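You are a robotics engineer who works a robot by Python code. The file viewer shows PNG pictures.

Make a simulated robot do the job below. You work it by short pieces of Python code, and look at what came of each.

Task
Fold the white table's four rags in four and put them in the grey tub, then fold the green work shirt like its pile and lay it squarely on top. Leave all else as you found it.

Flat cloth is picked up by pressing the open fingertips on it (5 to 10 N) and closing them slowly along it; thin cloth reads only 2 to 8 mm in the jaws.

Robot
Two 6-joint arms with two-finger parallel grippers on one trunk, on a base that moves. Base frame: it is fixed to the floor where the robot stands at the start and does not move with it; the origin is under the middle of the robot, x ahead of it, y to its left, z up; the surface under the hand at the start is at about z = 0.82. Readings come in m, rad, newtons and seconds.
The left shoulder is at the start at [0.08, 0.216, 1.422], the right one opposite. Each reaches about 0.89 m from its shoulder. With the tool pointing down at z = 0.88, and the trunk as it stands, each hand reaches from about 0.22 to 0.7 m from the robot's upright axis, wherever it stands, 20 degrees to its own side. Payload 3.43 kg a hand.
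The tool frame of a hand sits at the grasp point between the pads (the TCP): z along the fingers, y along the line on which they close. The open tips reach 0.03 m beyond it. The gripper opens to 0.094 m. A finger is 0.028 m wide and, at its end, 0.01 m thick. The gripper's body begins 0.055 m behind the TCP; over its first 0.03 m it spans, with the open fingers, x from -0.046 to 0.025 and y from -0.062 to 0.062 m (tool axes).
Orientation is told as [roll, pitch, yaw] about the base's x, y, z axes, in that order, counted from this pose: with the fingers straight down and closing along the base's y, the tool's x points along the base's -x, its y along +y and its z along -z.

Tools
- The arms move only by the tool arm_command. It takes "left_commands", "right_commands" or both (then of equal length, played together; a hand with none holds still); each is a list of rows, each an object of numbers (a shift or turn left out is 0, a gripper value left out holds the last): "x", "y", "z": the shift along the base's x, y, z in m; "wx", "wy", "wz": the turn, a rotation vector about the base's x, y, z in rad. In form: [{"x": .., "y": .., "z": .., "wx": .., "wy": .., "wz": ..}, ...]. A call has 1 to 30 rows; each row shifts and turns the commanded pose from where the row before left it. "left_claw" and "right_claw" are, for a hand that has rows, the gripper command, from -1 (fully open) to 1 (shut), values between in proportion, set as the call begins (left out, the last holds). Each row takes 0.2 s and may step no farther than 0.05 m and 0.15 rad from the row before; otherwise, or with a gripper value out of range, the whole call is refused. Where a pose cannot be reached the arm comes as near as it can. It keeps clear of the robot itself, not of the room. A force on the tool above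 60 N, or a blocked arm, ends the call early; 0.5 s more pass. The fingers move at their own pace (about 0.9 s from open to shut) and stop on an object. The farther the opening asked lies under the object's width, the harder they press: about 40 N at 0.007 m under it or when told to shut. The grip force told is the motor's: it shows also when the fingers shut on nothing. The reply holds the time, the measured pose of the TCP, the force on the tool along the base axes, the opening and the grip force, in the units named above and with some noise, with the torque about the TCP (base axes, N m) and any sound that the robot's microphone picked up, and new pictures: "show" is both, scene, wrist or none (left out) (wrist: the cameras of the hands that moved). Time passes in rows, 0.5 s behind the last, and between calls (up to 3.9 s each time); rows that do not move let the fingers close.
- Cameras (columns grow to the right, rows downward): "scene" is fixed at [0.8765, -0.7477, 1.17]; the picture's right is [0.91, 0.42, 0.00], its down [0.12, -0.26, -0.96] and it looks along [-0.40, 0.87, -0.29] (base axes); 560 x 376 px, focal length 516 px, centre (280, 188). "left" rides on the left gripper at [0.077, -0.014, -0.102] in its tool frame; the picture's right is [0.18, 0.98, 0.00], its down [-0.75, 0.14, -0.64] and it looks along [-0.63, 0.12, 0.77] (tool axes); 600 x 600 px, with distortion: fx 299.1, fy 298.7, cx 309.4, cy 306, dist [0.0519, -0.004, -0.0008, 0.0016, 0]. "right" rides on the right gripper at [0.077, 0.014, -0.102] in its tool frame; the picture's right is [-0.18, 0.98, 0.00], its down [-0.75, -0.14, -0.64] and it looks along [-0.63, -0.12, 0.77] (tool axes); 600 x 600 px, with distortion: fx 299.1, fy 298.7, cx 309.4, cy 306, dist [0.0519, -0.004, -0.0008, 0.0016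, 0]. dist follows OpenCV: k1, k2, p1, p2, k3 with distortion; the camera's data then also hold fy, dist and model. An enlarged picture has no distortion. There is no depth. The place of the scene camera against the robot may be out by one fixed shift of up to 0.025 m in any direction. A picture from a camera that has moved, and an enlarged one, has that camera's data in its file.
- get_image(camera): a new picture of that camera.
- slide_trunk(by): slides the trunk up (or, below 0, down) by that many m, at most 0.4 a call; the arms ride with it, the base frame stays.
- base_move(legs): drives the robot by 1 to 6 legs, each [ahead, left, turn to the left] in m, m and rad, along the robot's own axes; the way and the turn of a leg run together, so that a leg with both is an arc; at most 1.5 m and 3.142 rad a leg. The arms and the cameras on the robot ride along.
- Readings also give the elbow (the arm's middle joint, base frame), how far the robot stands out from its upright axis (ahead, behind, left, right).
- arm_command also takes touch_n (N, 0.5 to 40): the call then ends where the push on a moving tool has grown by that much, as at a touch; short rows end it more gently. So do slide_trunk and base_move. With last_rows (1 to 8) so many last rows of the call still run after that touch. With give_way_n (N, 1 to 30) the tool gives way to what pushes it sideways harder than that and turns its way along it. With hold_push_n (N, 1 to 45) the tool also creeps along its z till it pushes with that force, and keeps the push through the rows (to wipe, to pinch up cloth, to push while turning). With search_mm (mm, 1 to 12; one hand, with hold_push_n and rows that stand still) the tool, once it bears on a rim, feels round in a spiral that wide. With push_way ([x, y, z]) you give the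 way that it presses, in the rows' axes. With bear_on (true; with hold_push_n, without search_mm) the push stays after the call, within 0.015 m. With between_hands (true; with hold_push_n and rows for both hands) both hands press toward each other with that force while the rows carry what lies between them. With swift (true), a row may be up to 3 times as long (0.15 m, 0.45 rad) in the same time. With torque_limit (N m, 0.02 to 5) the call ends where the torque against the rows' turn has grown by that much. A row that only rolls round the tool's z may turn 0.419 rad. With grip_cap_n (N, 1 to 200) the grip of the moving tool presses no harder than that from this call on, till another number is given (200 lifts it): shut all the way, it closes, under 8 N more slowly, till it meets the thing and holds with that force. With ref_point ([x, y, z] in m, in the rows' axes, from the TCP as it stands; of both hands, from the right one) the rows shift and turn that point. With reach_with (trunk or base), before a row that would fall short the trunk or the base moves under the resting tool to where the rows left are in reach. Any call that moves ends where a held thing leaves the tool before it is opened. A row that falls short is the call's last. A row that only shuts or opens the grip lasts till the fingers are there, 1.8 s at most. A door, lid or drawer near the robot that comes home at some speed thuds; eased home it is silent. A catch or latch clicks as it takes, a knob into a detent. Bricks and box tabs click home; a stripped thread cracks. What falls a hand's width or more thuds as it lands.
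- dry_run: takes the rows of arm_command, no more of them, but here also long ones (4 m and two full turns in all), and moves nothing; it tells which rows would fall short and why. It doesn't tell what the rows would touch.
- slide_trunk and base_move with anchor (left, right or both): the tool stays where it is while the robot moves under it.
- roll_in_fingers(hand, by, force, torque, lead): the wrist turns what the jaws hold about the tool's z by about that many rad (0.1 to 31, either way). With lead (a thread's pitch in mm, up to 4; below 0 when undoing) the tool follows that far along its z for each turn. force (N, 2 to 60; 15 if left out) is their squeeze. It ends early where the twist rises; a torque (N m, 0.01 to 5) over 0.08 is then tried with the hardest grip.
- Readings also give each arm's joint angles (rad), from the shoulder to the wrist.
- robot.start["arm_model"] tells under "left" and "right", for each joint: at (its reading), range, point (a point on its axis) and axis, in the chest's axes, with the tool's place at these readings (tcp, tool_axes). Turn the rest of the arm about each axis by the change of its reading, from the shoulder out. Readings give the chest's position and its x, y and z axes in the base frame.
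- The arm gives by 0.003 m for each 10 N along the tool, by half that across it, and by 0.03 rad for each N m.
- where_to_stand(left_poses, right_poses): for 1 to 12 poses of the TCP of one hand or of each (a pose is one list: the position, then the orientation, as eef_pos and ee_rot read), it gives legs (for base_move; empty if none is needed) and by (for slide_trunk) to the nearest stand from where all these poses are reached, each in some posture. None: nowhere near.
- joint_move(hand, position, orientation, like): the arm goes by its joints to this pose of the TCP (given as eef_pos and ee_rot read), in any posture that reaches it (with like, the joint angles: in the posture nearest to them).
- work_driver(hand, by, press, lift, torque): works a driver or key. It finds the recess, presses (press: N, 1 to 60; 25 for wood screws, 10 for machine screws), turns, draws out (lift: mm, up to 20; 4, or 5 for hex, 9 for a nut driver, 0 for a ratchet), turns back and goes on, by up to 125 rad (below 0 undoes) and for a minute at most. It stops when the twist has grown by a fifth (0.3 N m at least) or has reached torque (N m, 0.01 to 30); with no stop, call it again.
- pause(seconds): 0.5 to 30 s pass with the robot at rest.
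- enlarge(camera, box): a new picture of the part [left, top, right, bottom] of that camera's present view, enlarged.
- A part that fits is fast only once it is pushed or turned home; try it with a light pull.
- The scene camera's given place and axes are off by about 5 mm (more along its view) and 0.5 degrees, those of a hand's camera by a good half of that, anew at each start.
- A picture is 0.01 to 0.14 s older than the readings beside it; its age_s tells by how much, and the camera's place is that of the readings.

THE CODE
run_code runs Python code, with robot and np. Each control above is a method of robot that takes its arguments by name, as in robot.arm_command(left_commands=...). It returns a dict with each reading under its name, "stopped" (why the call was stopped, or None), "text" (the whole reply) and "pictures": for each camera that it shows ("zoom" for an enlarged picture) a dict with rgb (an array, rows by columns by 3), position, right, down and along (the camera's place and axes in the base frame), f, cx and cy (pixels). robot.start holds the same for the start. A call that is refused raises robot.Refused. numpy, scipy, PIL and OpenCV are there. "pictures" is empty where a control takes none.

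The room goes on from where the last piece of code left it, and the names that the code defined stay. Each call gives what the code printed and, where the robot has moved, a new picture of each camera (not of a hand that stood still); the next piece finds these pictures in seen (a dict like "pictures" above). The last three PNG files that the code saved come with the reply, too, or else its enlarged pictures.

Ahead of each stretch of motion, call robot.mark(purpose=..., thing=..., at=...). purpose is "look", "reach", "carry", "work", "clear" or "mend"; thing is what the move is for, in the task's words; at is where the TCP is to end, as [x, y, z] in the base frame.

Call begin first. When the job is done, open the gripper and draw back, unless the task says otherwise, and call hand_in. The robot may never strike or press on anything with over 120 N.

Request:
begin()

```text
The code runs in /workdir/runs/start0.
clock: 0.0
left_eef_pos: [0.5793, 0.1539, 1.0138]
left_ee_rot: [0.0, -0.002, 0.0]
left_ft_force: [0.0, 0.0, 0.0]
left_ft_torque: [0.0, 0.0, 0.0]
left_opening: 0.0939
left_grasp_force: 0.0
left_joint angles: [-0.124, 0.478, 0.0, 1.534, 0.0, -2.011, 0.122]
left_elbow: [0.278, 0.191, 1.117]
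right_eef_pos: [0.5277, -0.3668, 0.969]
right_ee_rot: [0.0, 0.0, 0.0]
right_ft_force: [0.0, 0.0, 0.0]
right_ft_torque: [0.0, 0.0, 0.0]
right_opening: 0.0939
right_grasp_force: 0.1
right_joint angles: [0.326, 0.36, 0.0, 1.574, 0.0, -1.934, -0.326]
right_elbow: [0.234, -0.268, 1.096]
trunk travel left (down, up): [-0.753, 0.087]
robot x, y, heading: [0.0005, -0.0003, -0.002]
stands out: [0.62, 0.33, 0.3, 0.43]
chest position: [0.0004, -0.0001, 1.4219]
chest axes: [[1.0, 0.0, -0.0003], [0.0, 1.0, 0.0], [0.0003, 0.0, 1.0]]
at 0 s; pictures: scene, right, left
```

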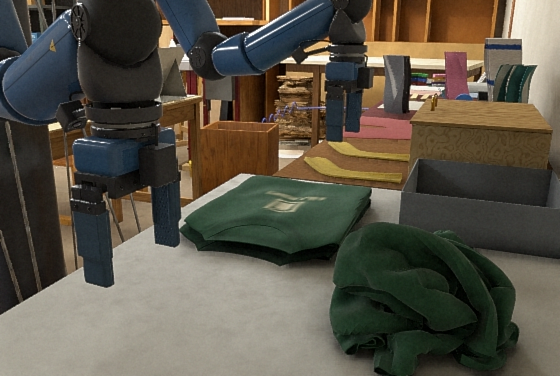

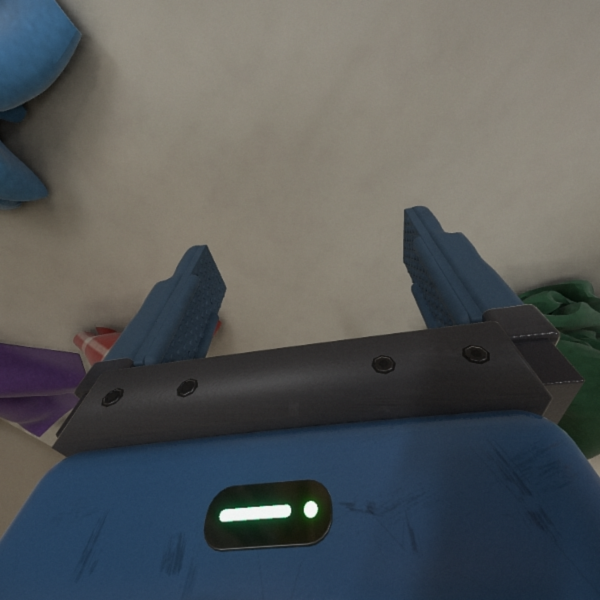

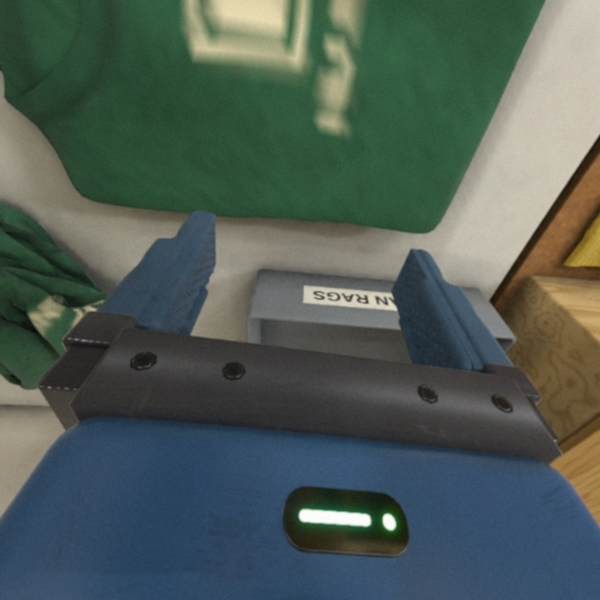

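```python
import json
from PIL import Image
s=robot.start
print(s.keys())
for k,v in s['pictures'].items():
    print(k,{a:(b if a!='rgb' else b.shape) for a,b in v.items()})
print(json.dumps(s['arm_model'],default=str))
print(s['text'])
Image.fromarray(s['pictures']['scene']['rgb']).resize((1400,940),Image.LANCZOS).save('a.png')
Image.fromarray(s['pictures']['right']['rgb']).rotate(180).resize((1000,1000),Image.LANCZOS).save('b.png')
Image.fromarray(s['pictures']['left']['rgb']).rotate(180).resize((1000,1000),Image.LANCZOS).save('c.png')
```

```text
dict_keys(['stopped', 'text', 'clock', 'left_eef_pos', 'left_ee_rot', 'left_ft_force', 'left_ft_torque', 'left_opening', 'left_grasp_force', 'left_joint angles', 'left_elbow', 'right_eef_pos', 'right_ee_rot', 'right_ft_force', 'right_ft_torque', 'right_opening', 'right_grasp_force', 'right_joint angles', 'right_elbow', 'trunk travel left (down, up)', 'robot x, y, heading', 'stands out', 'chest position', 'chest axes', 'pictures', 'arm_model'])
scene {'position': array([ 0.8765, -0.7477,  1.17  ]), 'right': array([0.9073, 0.4205, 0.    ]), 'down': array([ 0.1226, -0.2645, -0.9566]), 'along': array([-0.4022,  0.8679, -0.2915]), 'f': 516.5, 'cx': 280.0, 'cy': 188.0, 'age_s': 0.072, 'rgb': (376, 560, 3)}
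right {'position': array([ 0.4506, -0.351 ,  1.0712]), 'right': array([ 1.838e-01,  9.830e-01, -3.000e-04]), 'down': array([ 0.754 , -0.1407,  0.6417]), 'along': array([ 0.6307, -0.1182, -0.767 ]), 'f': 299.1, 'cx': 309.4, 'cy': 306.0, 'fy': 298.7, 'dist': array([ 0.0519, -0.004 , -0.0008,  0.0016,  0.    ]), 'model': 'radial', 'age_s': 0.065, 'rgb': (600, 600, 3)}
left {'position': array([0.5026, 0.1385, 1.1142]), 'right': array([-1.84e-01,  9.83e-01,  1.00e-04]), 'down': array([0.7533, 0.141 , 0.6423]), 'along': array([ 0.6314,  0.1182, -0.7664]), 'f': 299.1, 'cx': 309.4, 'cy': 306.0, 'fy': 298.7, 'dist': array([ 0.0519, -0.004 , -0.0008,  0.0016,  0.    ]), 'model': 'radial', 'age_s': 0.092, 'rgb': (600, 600, 3)}
{"left": {"at": [-0.12322, 0.4777, 0.0, 1.53362, -0.00052, -2.00992, 0.1227], "range": [[-1.8675, 1.8675], [-1.15192, 2.16421], [0.0, 0.0], [0.03491, 2.56563], [-2.86234, 2.86234], [-2.00713, 2.00713], [-3.00197, 3.00197]], "point": [[0.0796, 0.2157, 0.1021], [0.0796, 0.2157, 0.0002], [0.1293, 0.2095, -0.0963], [0.2777, 0.1912, -0.3046], [0.3846, 0.1779, -0.2947], [0.5784, 0.1539, -0.2026], [0.5785, 0.1539, -0.2726]], "axis": [[-0.0003, 0.0, 1.0], [-0.123, -0.9924, 0.0], [0.0, 0.0, 0.0], [-0.123, -0.9924, 0.0], [-0.8976, 0.1112, -0.4266], [-0.1227, -0.9924, -0.0005], [-0.0017, -0.0003, 1.0]], "slides": [false, false, false, false, false, false, false], "tcp": [0.5787, 0.154, -0.4076], "tool_axes": [[-1.0, 0.0003, -0.0017], [0.0003, 1.0, 0.0003], [0.0017, 0.0003, -1.0]]}, "right": {"at": [0.32568, 0.35989, 0.0, 1.57499, 0.0, -1.93435, -0.32568], "range": [[-1.8675, 1.8675], [-1.15192, 2.16421], [0.0, 0.0], [0.03491, 2.56563], [-2.86234, 2.86234], [-2.00713, 2.00713], [-3.00197, 3.00197]], "point": [[0.0796, -0.2156, 0.1021], [0.0796, -0.2156, 0.0002], [0.1159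, -0.2278, -0.1015], [0.2334, -0.2675, -0.3259], [0.3359, -0.3021, -0.3243], [0.5271, -0.3667, -0.2474], [0.5271, -0.3667, -0.3174]], "axis": [[0.0003, 0.0, -1.0], [-0.32, -0.9474, 0.0], [0.0, 0.0, 0.0], [-0.32, -0.9474, 0.0], [0.8852, -0.299, 0.3563], [-0.32, -0.9474, 0.0], [0.0007, -0.0002, -1.0]], "slides": [false, false, false, false, false, false, false], "tcp": [0.5272, -0.3667, -0.4524], "tool_axes": [[-1.0, 0.0, -0.0007], [0.0, 1.0, -0.0002], [0.0007, -0.0002, -1.0]]}}
clock: 0.0
left_eef_pos: [0.5793, 0.1539, 1.0138]
left_ee_rot: [0.0, -0.002, 0.0]
left_ft_force: [0.0, 0.0, 0.0]
left_ft_torque: [0.0, 0.0, 0.0]
left_opening: 0.0939
left_grasp_force: 0.0
left_joint angles: [-0.124, 0.478, 0.0, 1.534, 0.0, -2.011, 0.122]
left_elbow: [0.278, 0.191, 1.117]
right_eef_pos: [0.5277, -0.3668, 0.969]
right_ee_rot: [0.0, 0.0, 0.0]
right_ft_force: [0.0, 0.0, 0.0]
right_ft_torque: [0.0, 0.0, 0.0]
right_opening: 0.0939
right_grasp_force: 0.1
right_joint angles: [0.326, 0.36, 0.0, 1.574, 0.0, -1.934, -0.326]
right_elbow: [0.234, -0.268, 1.096]
trunk travel left (down, up): [-0.753, 0.087]
robot x, y, heading: [0.0005, -0.0003, -0.002]
stands out: [0.62, 0.33, 0.3, 0.43]
chest position: [0.0004, -0.0001, 1.4219]
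chest axes: [[1.0, 0.0, -0.0003], [0.0, 1.0, 0.0], [0.0003, 0.0, 1.0]]
at 0 s; pictures: a.png, b.png, c.png
```

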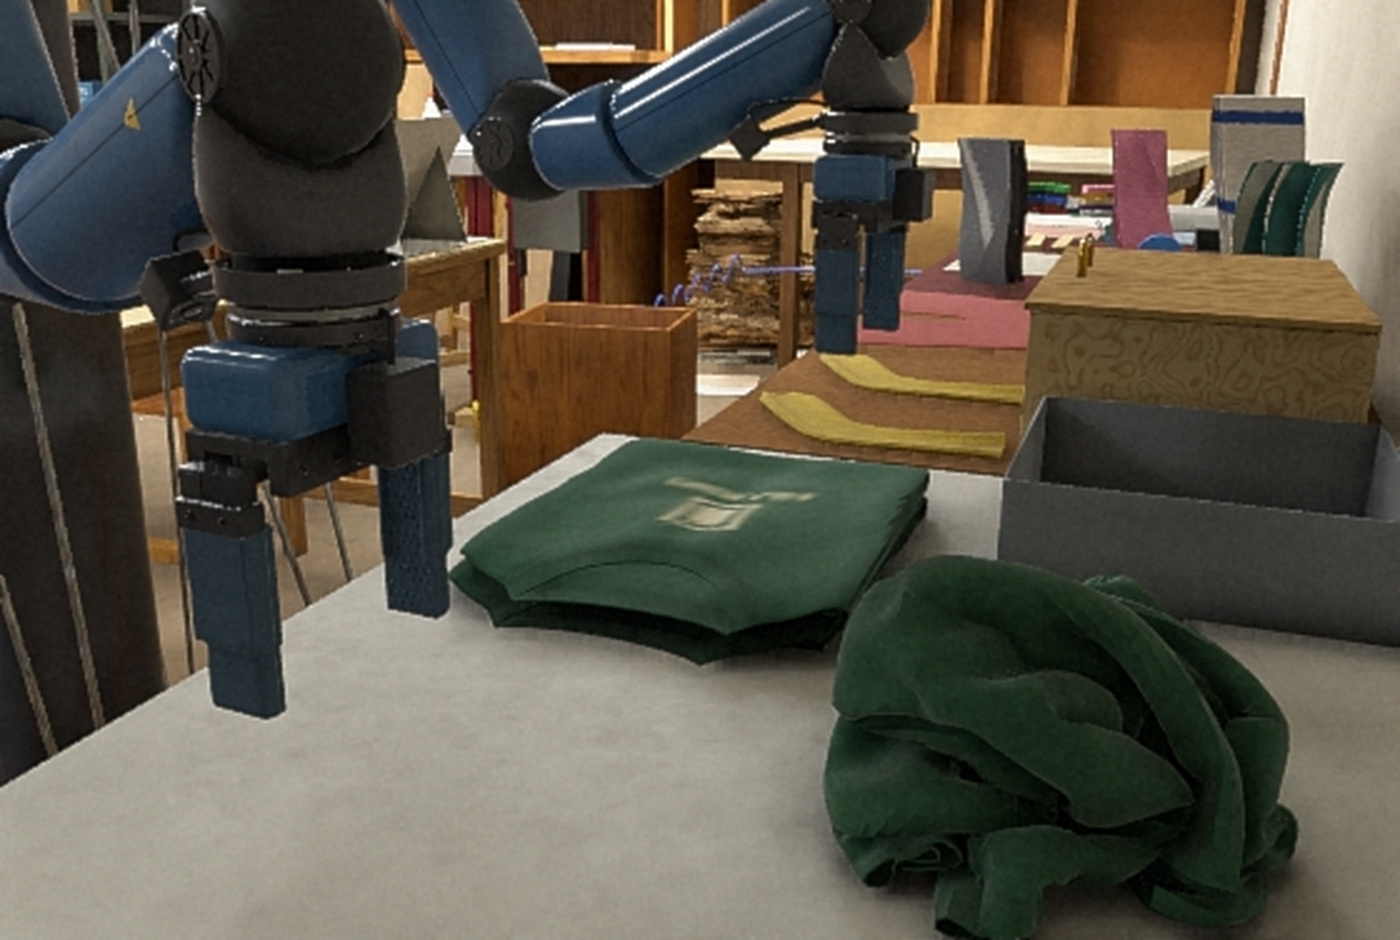

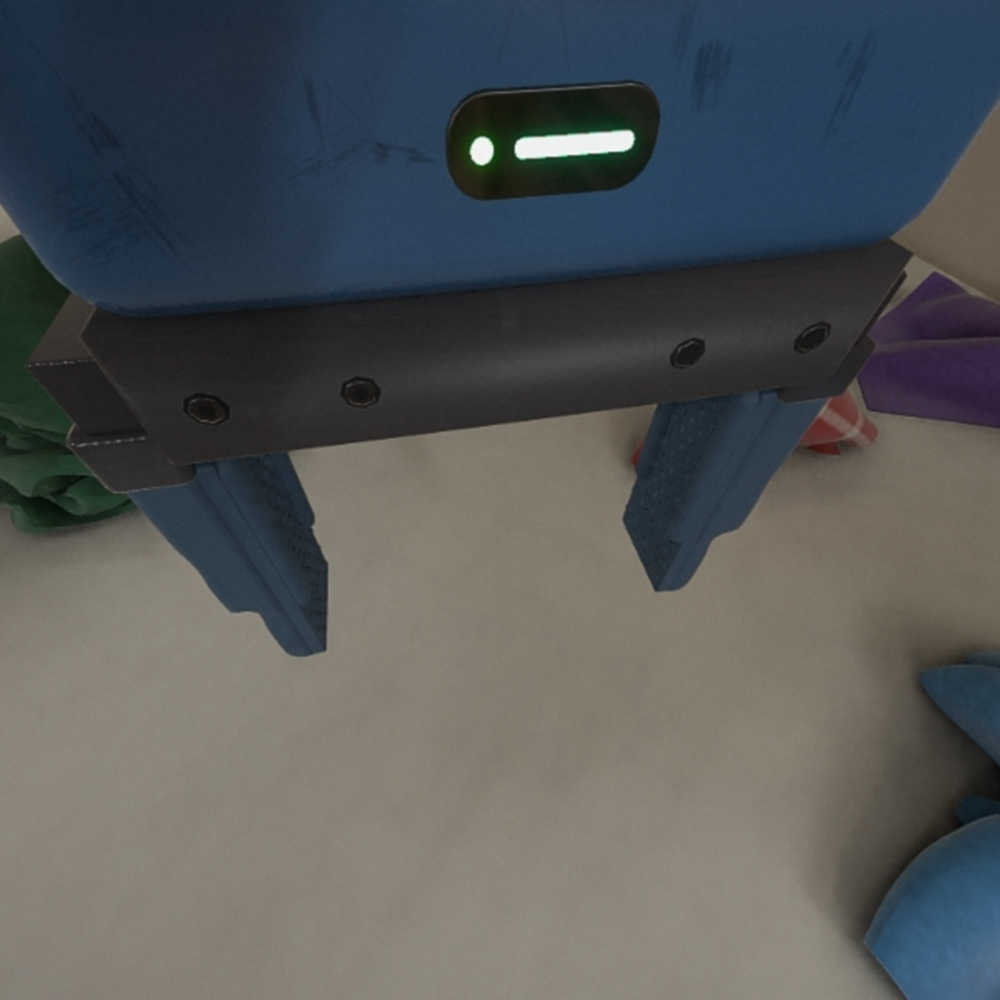

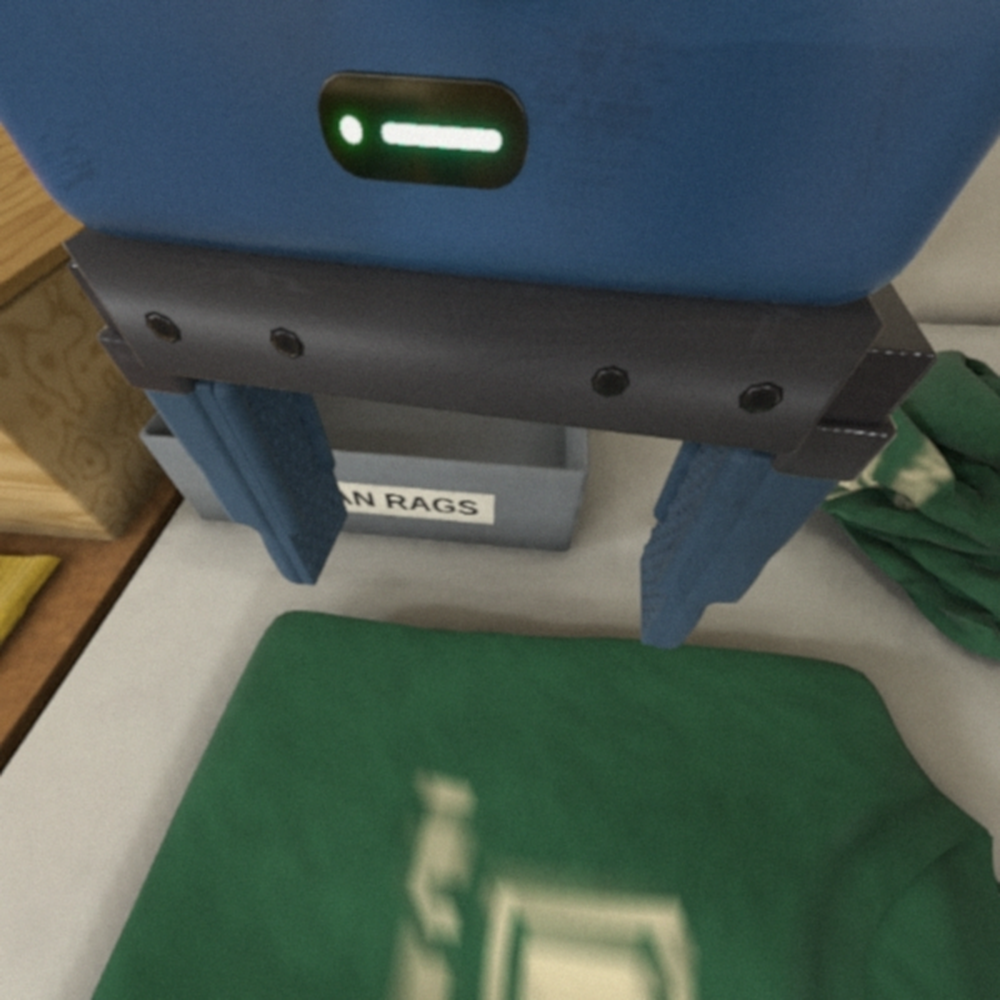

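```python
import cv2
from PIL import Image, ImageDraw
from scipy.spatial.transform import Rotation as Rot
TZ=0.82
def proj(c,P):
    P=np.asarray(P,float); d=P-c['position']
    X=d@c['right'];Y=d@c['down'];Z=d@c['along']
    Zs=np.where(Z>1e-3,Z,np.nan)
    x=X/Zs;y=Y/Zs
    if 'dist' in c and c['dist'] is not None:
        k1,k2,p1,p2,k3=c['dist'];r2=x*x+y*y
        bad=r2>3.5
        f=1+k1*r2+k2*r2*r2+k3*r2**3
        xd=x*f+2*p1*x*y+p2*(r2+2*x*x); yd=y*f+p1*(r2+2*y*y)+2*p2*x*y
        x=np.where(bad,np.nan,xd);y=np.where(bad,np.nan,yd)
    return np.stack([c['cx']+c['f']*x,c['cy']+c.get('fy',c['f'])*y],-1)
def ray(c,u,v):
    x=(u-c['cx'])/c['f'];y=(v-c['cy'])/c.get('fy',c['f'])
    if 'dist' in c and c['dist'] is not None:
        k1,k2,p1,p2,k3=c['dist'];xd,yd=x,y
        for i in range(20):
            r2=x*x+y*y;f=1+k1*r2+k2*r2*r2
            x=(xd-2*p1*x*y-p2*(r2+2*x*x))/f;y=(yd-p1*(r2+2*y*y)-2*p2*x*y)/f
    d=c['along']+x*c['right']+y*c['down'];return d/np.linalg.norm(d)
def unp(c,u,v,z=None):
    z=TZ if z is None else z
    d=ray(c,u,v);t=(z-c['position'][2])/d[2];return c['position']+t*d
def tri(obs):
    A=np.zeros((3,3));b=np.zeros(3)
    for c,u,v in obs:
        d=ray(c,u,v);M=np.eye(3)-np.outer(d,d);A+=M;b+=M@c['position']
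    p=np.linalg.solve(A,b)
    return p,[float(np.linalg.norm(np.cross(ray(c,u,v),p-c['position']))) for c,u,v in obs]
def ortho(c,xr=(0.2,1.1),yr=(-1.1,0.5),z=None,res=0.00125,grid=0.1,name=None,gain=1.0):
    z=TZ if z is None else z
    xs=np.arange(xr[1],xr[0],-res);ys=np.arange(yr[1],yr[0],-res)
    Y,X=np.meshgrid(ys,xs)
    uv=proj(c,np.stack([X,Y,np.full_like(X,z)],-1))
    uv=np.nan_to_num(uv,nan=-10).astype(np.float32)
    im=cv2.remap(c['rgb'],uv[...,0],uv[...,1],cv2.INTER_CUBIC)
    im=np.clip(im.astype(float)*gain,0,255).astype(np.uint8)
    if grid:
        ov=im.copy()
        for x in np.arange(np.ceil(xr[0]/grid)*grid,xr[1]+1e-6,grid):
            r=int(round((xr[1]-x)/res));cv2.line(ov,(0,r),(im.shape[1],r),(255,255,0),1)
        for y in np.arange(np.ceil(yr[0]/grid)*grid,yr[1]+1e-6,grid):
            q=int(round((yr[1]-y)/res));cv2.line(ov,(q,0),(q,im.shape[0]),(255,255,0),1)
        im=cv2.addWeighted(im,0.7,ov,0.3,0)
        for x in np.arange(np.ceil(xr[0]/grid)*grid,xr[1]+1e-6,grid):
            r=int(round((xr[1]-x)/res));cv2.putText(im,'%.2f'%x,(2,r-2),0,0.42,(255,255,0),1)
        for y in np.arange(np.ceil(yr[0]/grid)*grid,yr[1]+1e-6,grid):
            q=int(round((yr[1]-y)/res));cv2.putText(im,'%.2f'%y,(q+2,12),0,0.42,(255,255,0),1)
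    if name: Image.fromarray(im).save(name)
    return im
P=s['pictures']
ortho(P['scene'],name='a.png');ortho(P['right'],name='b.png');ortho(P['left'],name='c.png')
```

```text
at 0 s; pictures: a.png, b.png, c.png
```

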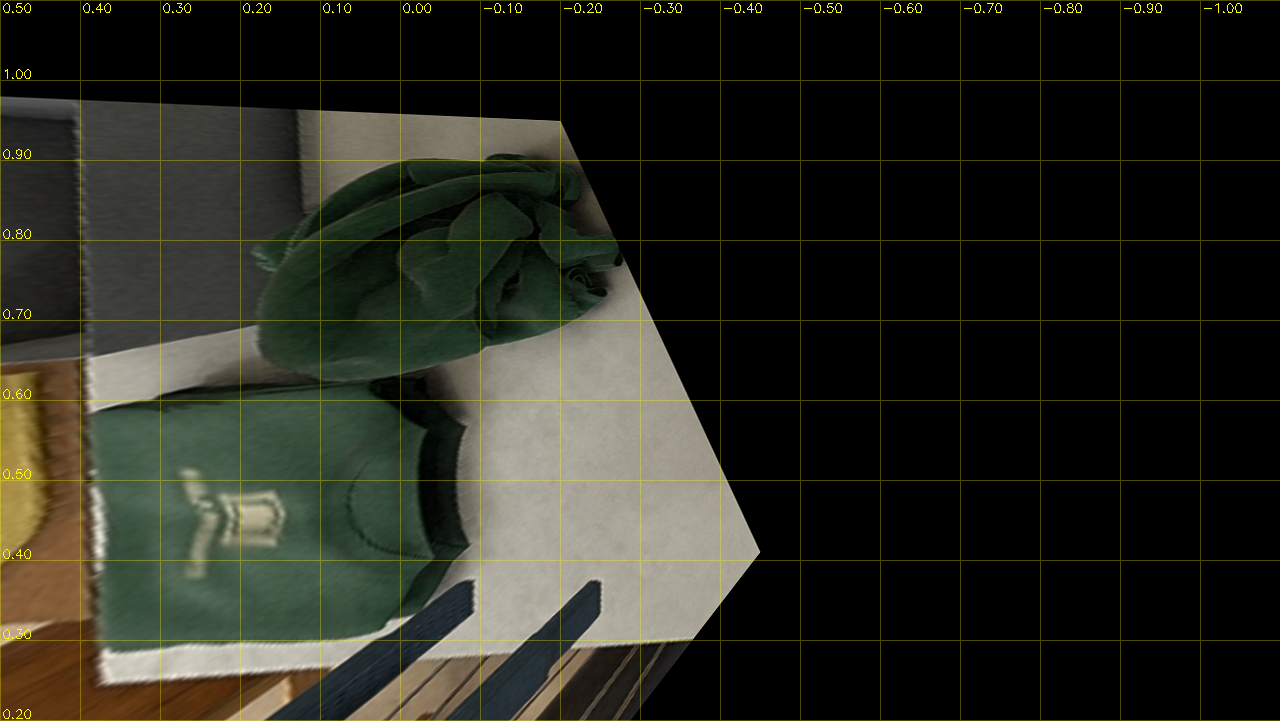

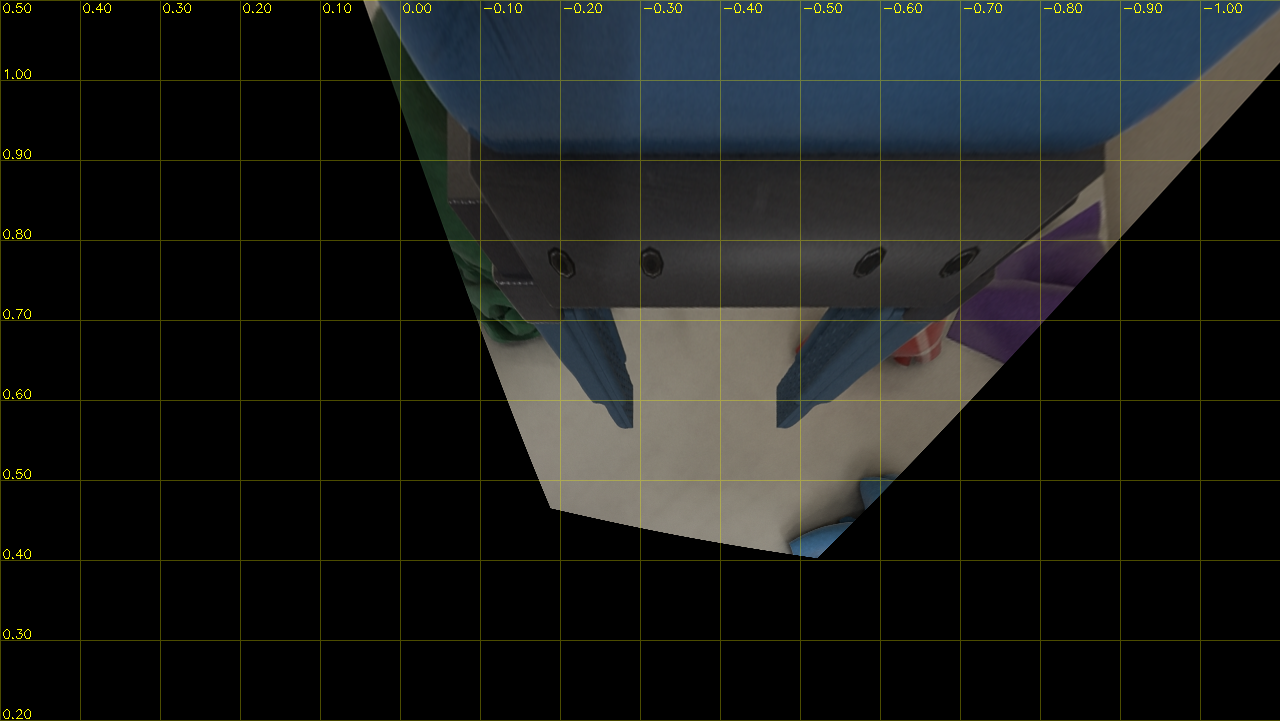

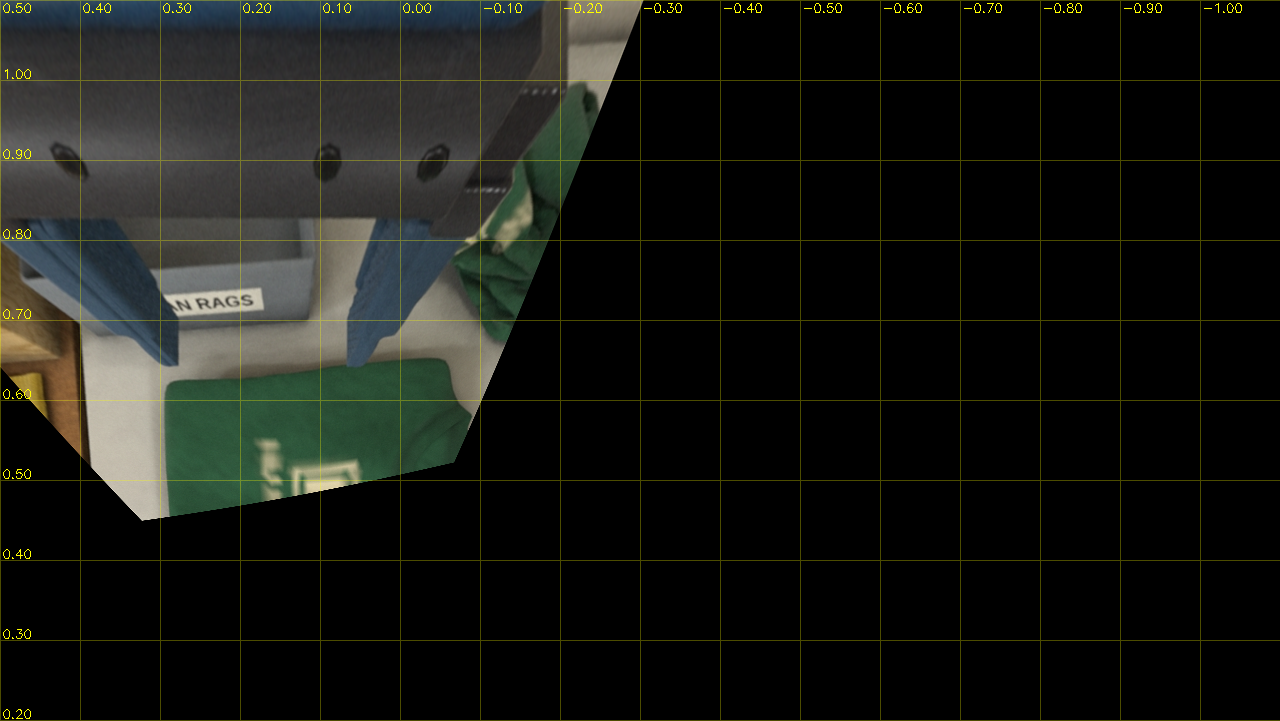

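```python
from scipy.optimize import least_squares
R0=np.diag([-1.,1,-1])
def RR(rpy): return Rot.from_euler('xyz',rpy).as_matrix()@R0
def rpy_of(R): return Rot.from_matrix(R@R0.T).as_euler('xyz')
AM=s['arm_model']
ST=dict(s)
def upd(r):
    for k,v in r.items():
        if k not in('pictures',): ST[k]=v
    return r
def fk(h,q,chest=None,pts=False):
    m=AM[h];Rm=np.eye(3);t=np.zeros(3);P=[]
    for i in range(7):
        a=np.array(m['axis'][i]);p=np.array(m['point'][i])
        P.append(Rm@p+t)
        if i==2: continue
        Ri=Rot.from_rotvec(a/np.linalg.norm(a)*(q[i]-m['at'][i])).as_matrix()
        t=t+Rm@(p-Ri@p);Rm=Rm@Ri
    C=np.array(ST['chest axes']).T;c=np.array(ST['chest position'] if chest is None else chest)
    p=C@(Rm@np.array(m['tcp'])+t)+c;R=C@Rm@np.array(m['tool_axes']).T
    if pts: return p,R,[C@x+c for x in P]
    return p,R
IDX=[0,1,3,4,5,6]
def ik(h,p,R,q0=None,chest=None):
    q0=np.array(ST[h+'_joint angles'] if q0 is None else q0,float)
    rg=np.array(AM[h]['range'])[IDX]
    def f(x):
        q=np.zeros(7);q[IDX]=x;a,b=fk(h,q,chest)
        return np.r_[a-p,0.2*Rot.from_matrix(b@R.T).as_rotvec()]
    r=least_squares(f,np.clip(q0[IDX],rg[:,0]+1e-4,rg[:,1]-1e-4),bounds=(rg[:,0],rg[:,1]),xtol=1e-6,ftol=1e-6)
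    q=np.zeros(7);q[IDX]=r.x
    return q,np.linalg.norm(r.fun[:3]),np.linalg.norm(r.fun[3:])/0.2
print(fk('left',ST['left_joint angles']))
for dz in (0,0.085):
  ch=np.array(ST['chest position'])+[0,0,dz]
  print('trunk',dz,'least forward pitch that reaches; rows z, cols x (y=-0.35)')
  for z in (0.85,0.95,1.05,1.15,1.25,1.35,1.45,1.55):
    row=[]
    for x in (0.25,0.35,0.45,0.55,0.65,0.75,0.85,0.95):
        ok='  - '
        for pt in (0,.2,.4,.6,.8,1.0,1.3,1.57):
            q,e,er=ik('right',np.array([x,-0.35,z]),RR([0,-pt,0]),chest=ch)
            if e<0.002 and er<0.02: ok='%4.1f'%pt;break
        row.append(ok)
    print(z,*row)
```

```text
(array([0.57885811, 0.15342253, 1.01439218]), array([[-9.99999086e-01,  2.00170621e-03,  9.45126443e-04],
       [ 2.00108709e-03,  9.99998080e-01, -1.18731900e-04],
       [-9.45452150e-04, -1.17349691e-04, -1.00000108e+00]]))
trunk 0 least forward pitch that reaches; rows z, cols x (y=-0.35)
0.85  0.0  0.0  0.0  0.0  0.2   -    -    - 
0.95  0.0  0.0  0.0  0.0  0.0  0.4   -    - 
1.05  0.8  0.4  0.4  0.2  0.0  0.2  0.8   - 
1.15  1.6  1.3  0.6  0.6  0.4  0.0  0.6   - 
1.25   -    -   1.6  0.8  0.6  0.0  0.6   - 
1.35   -    -    -   1.0  0.8  0.2  0.6  1.3
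1.45   -    -    -   1.3  1.0  0.2  0.8  1.6
1.55  1.0   -    -   1.6  1.3  0.4  1.0   - 
trunk 0.085 least forward pitch that reaches; rows z, cols x (y=-0.35)
0.85  0.0  0.0  0.0  0.0  0.6   -    -    - 
0.95  0.0  0.0  0.0  0.0  0.0  0.8   -    - 
1.05  0.0  0.2  0.0  0.0  0.0  0.4   -    - 
1.15  1.0  0.4  0.4  0.4  0.0  0.2  0.8   - 
1.25  1.6  1.6  0.8  0.6  0.4  0.0  0.6   - 
1.35   -    -   1.6  0.8  0.6  0.0  0.6   - 
1.45   -    -    -   1.3  0.8  0.2  0.6  1.3
1.55   -    -    -   1.3  1.0  0.4  0.8  1.6
at 0 s; pictures: none, as the robot has not moved
```

```python
from scipy.spatial.transform import Slerp
from scipy.interpolate import PchipInterpolator
def cur(h): return np.array(ST[h+'_eef_pos'],float),RR(ST[h+'_ee_rot'])
def asR(o): 
    o=np.asarray(o,float); return o if o.shape==(3,3) else RR(o)
def plan(L=None,R=None,step=0.04,rstep=0.13,smooth=True,nmin=1):
    # waypoints: (pos, orientation or None); both hands need equally many
    W={}
    for h,w in (('left',L),('right',R)):
        if w is None: continue
        p,Rm=cur(h);ps=[p];Rs=[Rm]
        for a in w:
            ps.append(np.array(a[0],float) if a[0] is not None else ps[-1]);Rs.append(asR(a[1]) if a[1] is not None else Rs[-1])
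        W[h]=(np.array(ps),Rot.from_matrix(np.array(Rs)))
    n=len(next(iter(W.values()))[0]);d=np.zeros(n-1)
    for ps,Rs in W.values():
        d=np.maximum(d,np.linalg.norm(np.diff(ps,axis=0),axis=1)/step)
        d=np.maximum(d,(Rs[1:]*Rs[:-1].inv()).magnitude()/rstep)
    T=np.r_[0,np.cumsum(np.maximum(d,0.3))]
    N=max(nmin,int(np.ceil(T[-1])))
    while True:
        t=np.linspace(0,T[-1],N+1);out={};ok=True
        for h,(ps,Rs) in W.items():
            pp=PchipInterpolator(T,ps)(t) if (smooth and n>2) else np.stack([np.interp(t,T,ps[:,i]) for i in range(3)],1)
            rr=Slerp(T,Rs)(np.clip(t,0,T[-1]))
            if np.linalg.norm(np.diff(pp,axis=0),axis=1).max()>max(0.0495,step*1.2 if step>0.05 else 0) : ok=False
            out[h]=(pp,rr)
        if ok: return out
        N+=1
def torows(pp,rr):
    dp=np.diff(pp,axis=0);dw=(rr[1:]*rr[:-1].inv()).as_rotvec()
    return [dict(x=float(a[0]),y=float(a[1]),z=float(a[2]),wx=float(b[0]),wy=float(b[1]),wz=float(b[2])) for a,b in zip(dp,dw)]
def check(pl,verbose=True,chest=None):
    good=True
    for h,(pp,rr) in pl.items():
        q=np.array(ST[h+'_joint angles']);worst=(0,0,0);mj=0
        for i in range(1,len(pp)):
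            q2,e,er=ik(h,pp[i],rr[i].as_matrix(),q,chest);mj=max(mj,np.abs(q2-q).max());q=q2
            if e+0.2*er>worst[0]+0.2*worst[1]: worst=(e,er,i)
        if worst[0]>0.004 or worst[1]>0.04: good=False
        if verbose: print(h,'rows',len(pp)-1,'worst %.4f m %.3f rad at %d'%worst,'max joint step %.2f'%mj,'q',q.round(2))
    return good
def rep(r):
    o='t=%.1f stop=%s'%(r['clock'],r['stopped'])
    for h in('left','right'):
        o+='\n  %s p=%s rot=%s F=%s open=%.4f g=%.0f'%(h[0].upper(),np.round(r[h+'_eef_pos'],4),np.round(r[h+'_ee_rot'],3),np.round(r[h+'_ft_force'],1),r[h+'_opening'],r[h+'_grasp_force'])
    ex=[l for l in r['text'].split('\n') if not any(l.startswith(k) for k in('clock','left_','right_','trunk travel','robot x','stands out','chest'))]
    print(o,*ex,sep='\n  ')
def run(pl,lc=None,rc=None,hold=0,quiet=False,**kw):
    rows={h:torows(*v)+[{'x':0.}]*hold for h,v in pl.items()}
    N=len(next(iter(rows.values())));k=int(np.ceil(N/30));per=int(np.ceil(N/k))
    for i in range(0,N,per):
        a={h+'_commands':v[i:i+per] for h,v in rows.items()}
        if lc is not None and 'left' in rows: a['left_claw']=lc
        if rc is not None and 'right' in rows: a['right_claw']=rc
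        r=upd(robot.arm_command(**a,**kw))
        if r['stopped']: break
    if not quiet or r['stopped']: rep(r)
    return r
def mv(L=None,R=None,step=0.04,rstep=0.13,smooth=True,nmin=1,force=False,**kw):
    pl=plan(L,R,step,rstep,smooth,nmin)
    if not force and not check(pl,False):
        check(pl);raise Exception('not reachable')
    return run(pl,**kw)
def cam(n): 
    r=robot.get_image(camera=n);return r['pictures'][n]
def mark(p,t,at): robot.mark(purpose=p,thing=t,at=[float(x) for x in at])
pl=plan(R=[([0.68,-0.40,1.06],[0,0,-0.6]),([0.72,-0.44,1.24],[0,0,-1.57])])
if check(pl):
    mark('look','rags',[0.72,-0.44,1.24]);run(pl)
    c=cam('right');V1=c
    ortho(c,name='a.png',gain=1.3)
```

```text
right rows 13 worst 0.0000 m 0.000 rad at 11 max joint step 0.16 q [ 0.34  1.38  0.    0.47  0.   -1.86  1.23]
t=3.1 stop=None
  L p=[0.579  0.1539 1.0138] rot=[ 0.    -0.002  0.   ] F=[-0.6  0.8 -0.6] open=0.0939 g=0
  R p=[ 0.7192 -0.4399  1.2401] rot=[-0.002  0.004 -1.573] F=[-0.3 -1.  -0.5] open=0.0939 g=0
  right joints allow a turn about the tool's z of: [1.745, -4.189]
at 3 s; pictures: scene, right, a.png
```

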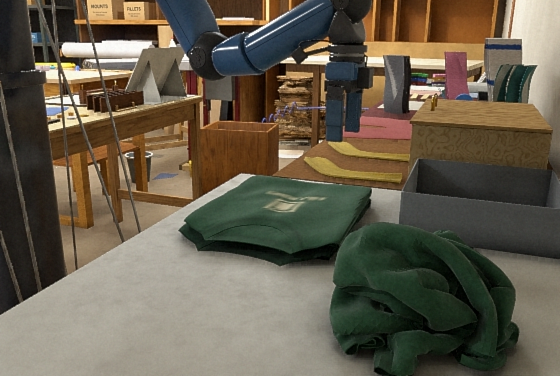

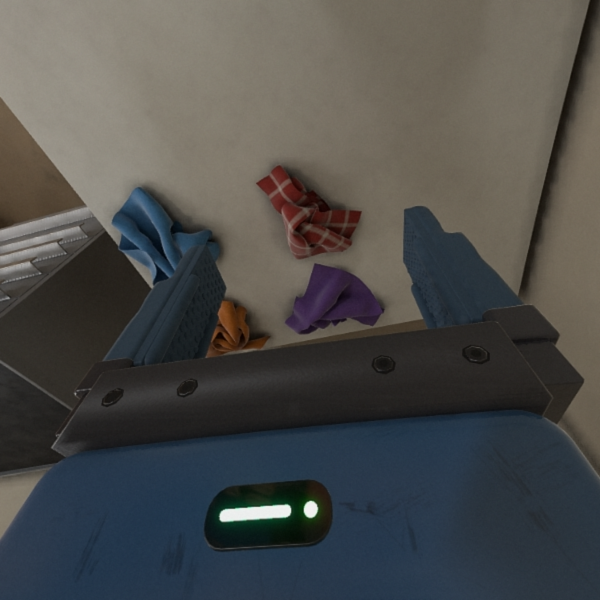

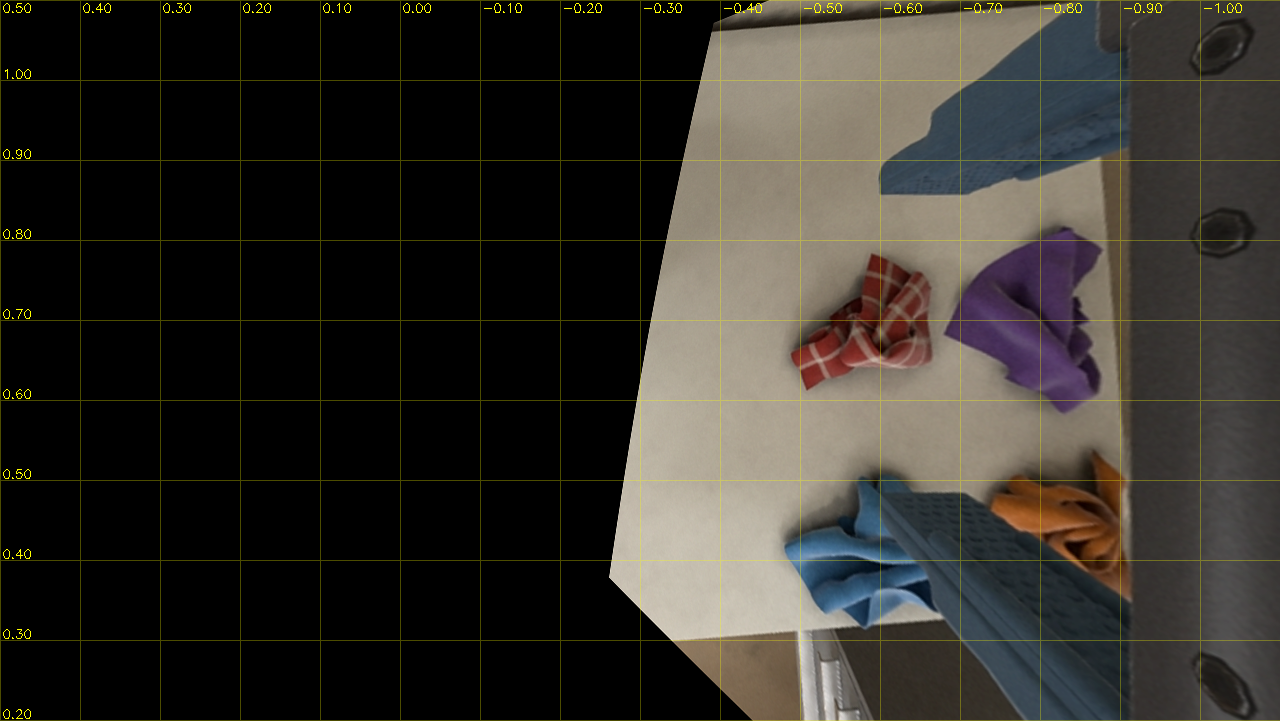

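```python
def zoom(n,box,name=None,rot=0,gain=1.0):
    r=robot.enlarge(camera=n,box=[int(b) for b in box]);c=r['pictures']['zoom']
    if name:
        im=np.clip(c['rgb']*gain,0,255).astype(np.uint8);Image.fromarray(im).rotate(rot,expand=True).save(name)
    return c
z1=zoom('right',[230,150,400,350],'a.png',gain=1.4);print(z1['rgb'].shape,z1['f'])
z2=zoom('right',[0,150,300,500],'b.png',gain=1.5)
z3=zoom('scene',[170,160,390,280],'c.png',gain=1.3)
```

```text
(600, 600, 3) 906.9
at 3 s; pictures: a.png, b.png, c.png
```

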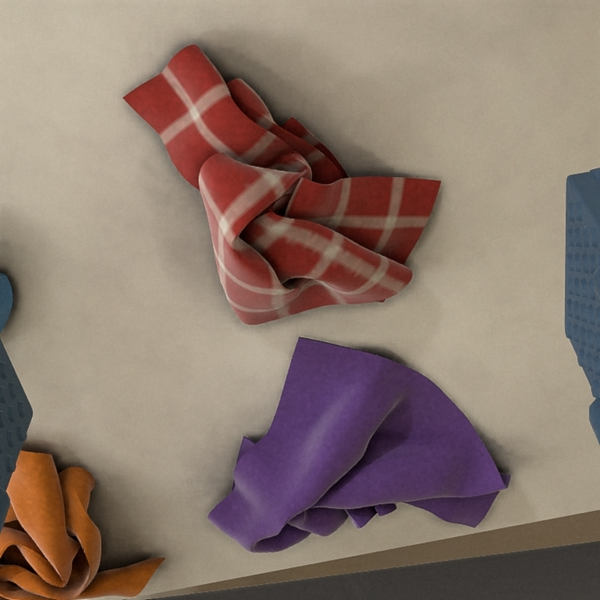

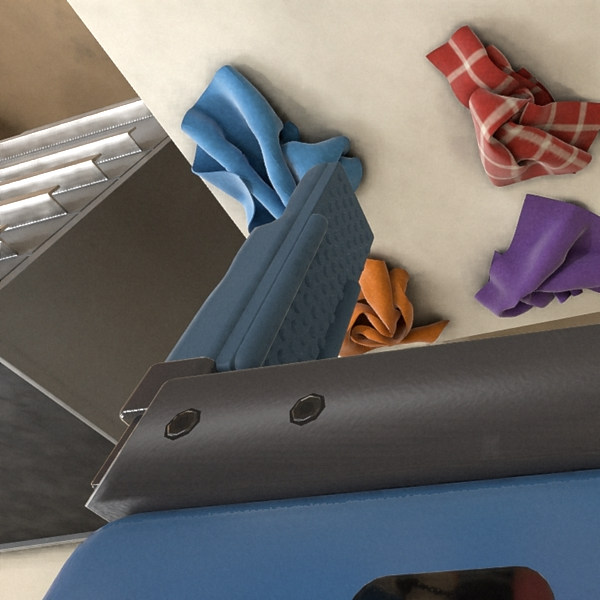

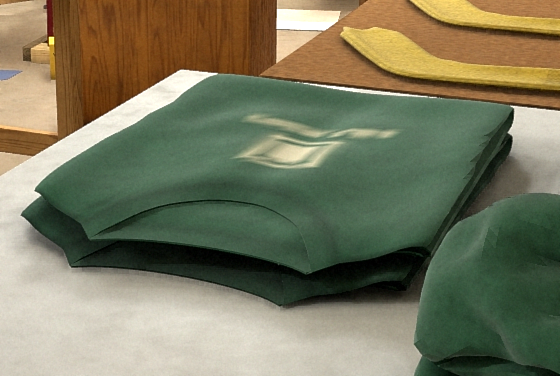

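```python
ortho(V1,xr=(-1.2,0.8),yr=(-2.0,0.2),z=0.0,res=0.0025,grid=0.2,name='a.png',gain=1.6)
z2=zoom('right',[0,90,130,330],'b.png',gain=1.5)
z2=zoom('scene',[0,0,200,330],'c.png',gain=1.5)
```

```text
at 3 s; pictures: a.png, b.png, c.png
```

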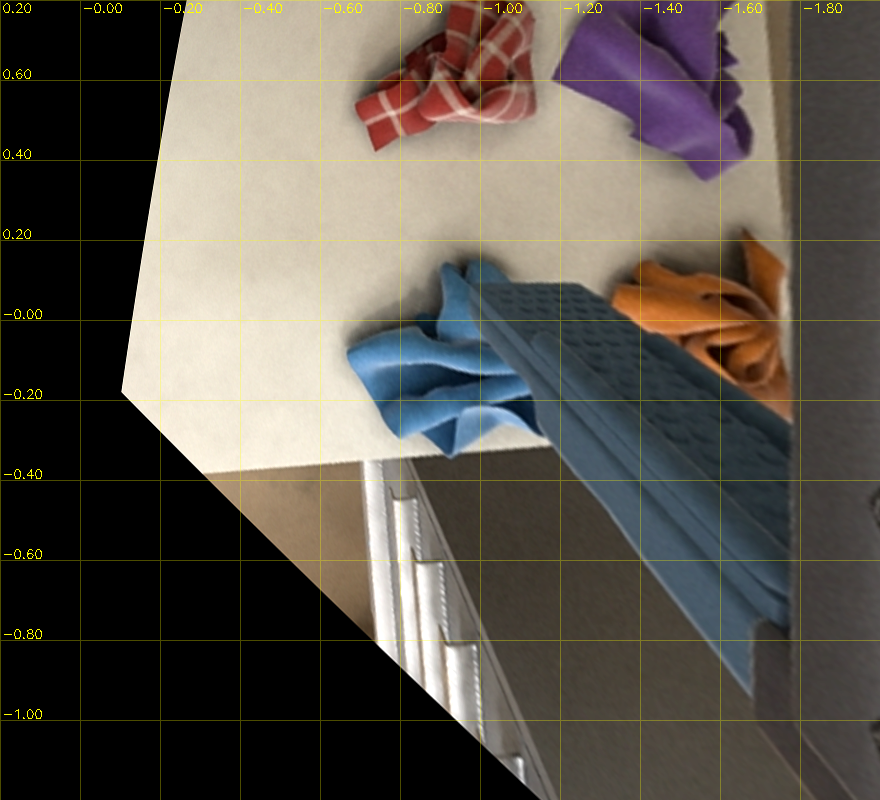

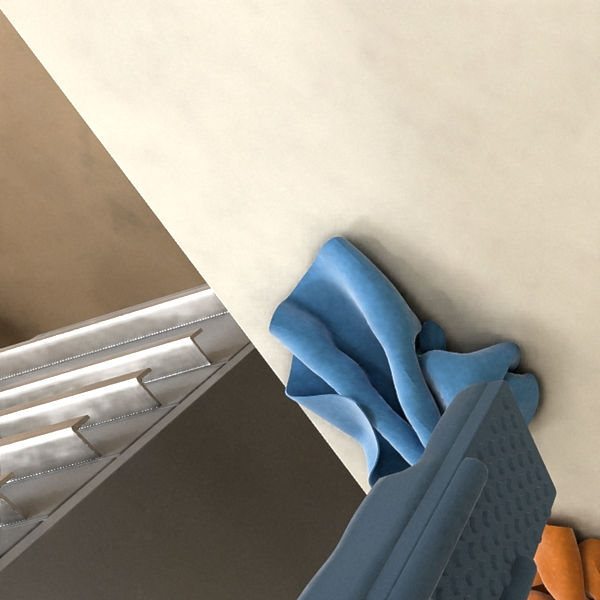

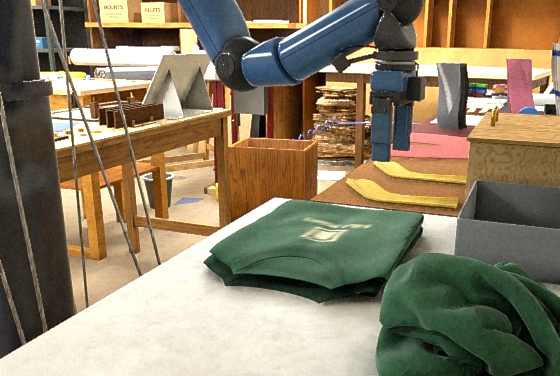

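```python
mark('reach','blue rag',[0.40,-0.60,1.0])
r=upd(robot.base_move(legs=[[0,-0.25,0]]));rep(r);print(r['robot x, y, heading'],r['chest position'])
V2=cam('right');VL2=cam('left')
ortho(V2,name='a.png',gain=1.3)
ortho(VL2,name='b.png',gain=1.1)
```

```text
t=5.7 stop=None
  L p=[ 0.5793 -0.0974  1.0138] rot=[0.002 0.    0.   ] F=[-0.4  0.8  0.9] open=0.0939 g=0
  R p=[ 0.7208 -0.6914  1.2396] rot=[-0.002  0.003 -1.567] F=[ 0.7 -1.   0.8] open=0.0939 g=0
[0.0003, -0.2521, -0.0] [0.0007, -0.2524, 1.4219]
at 6 s; pictures: scene, right, left, a.png, b.png
```

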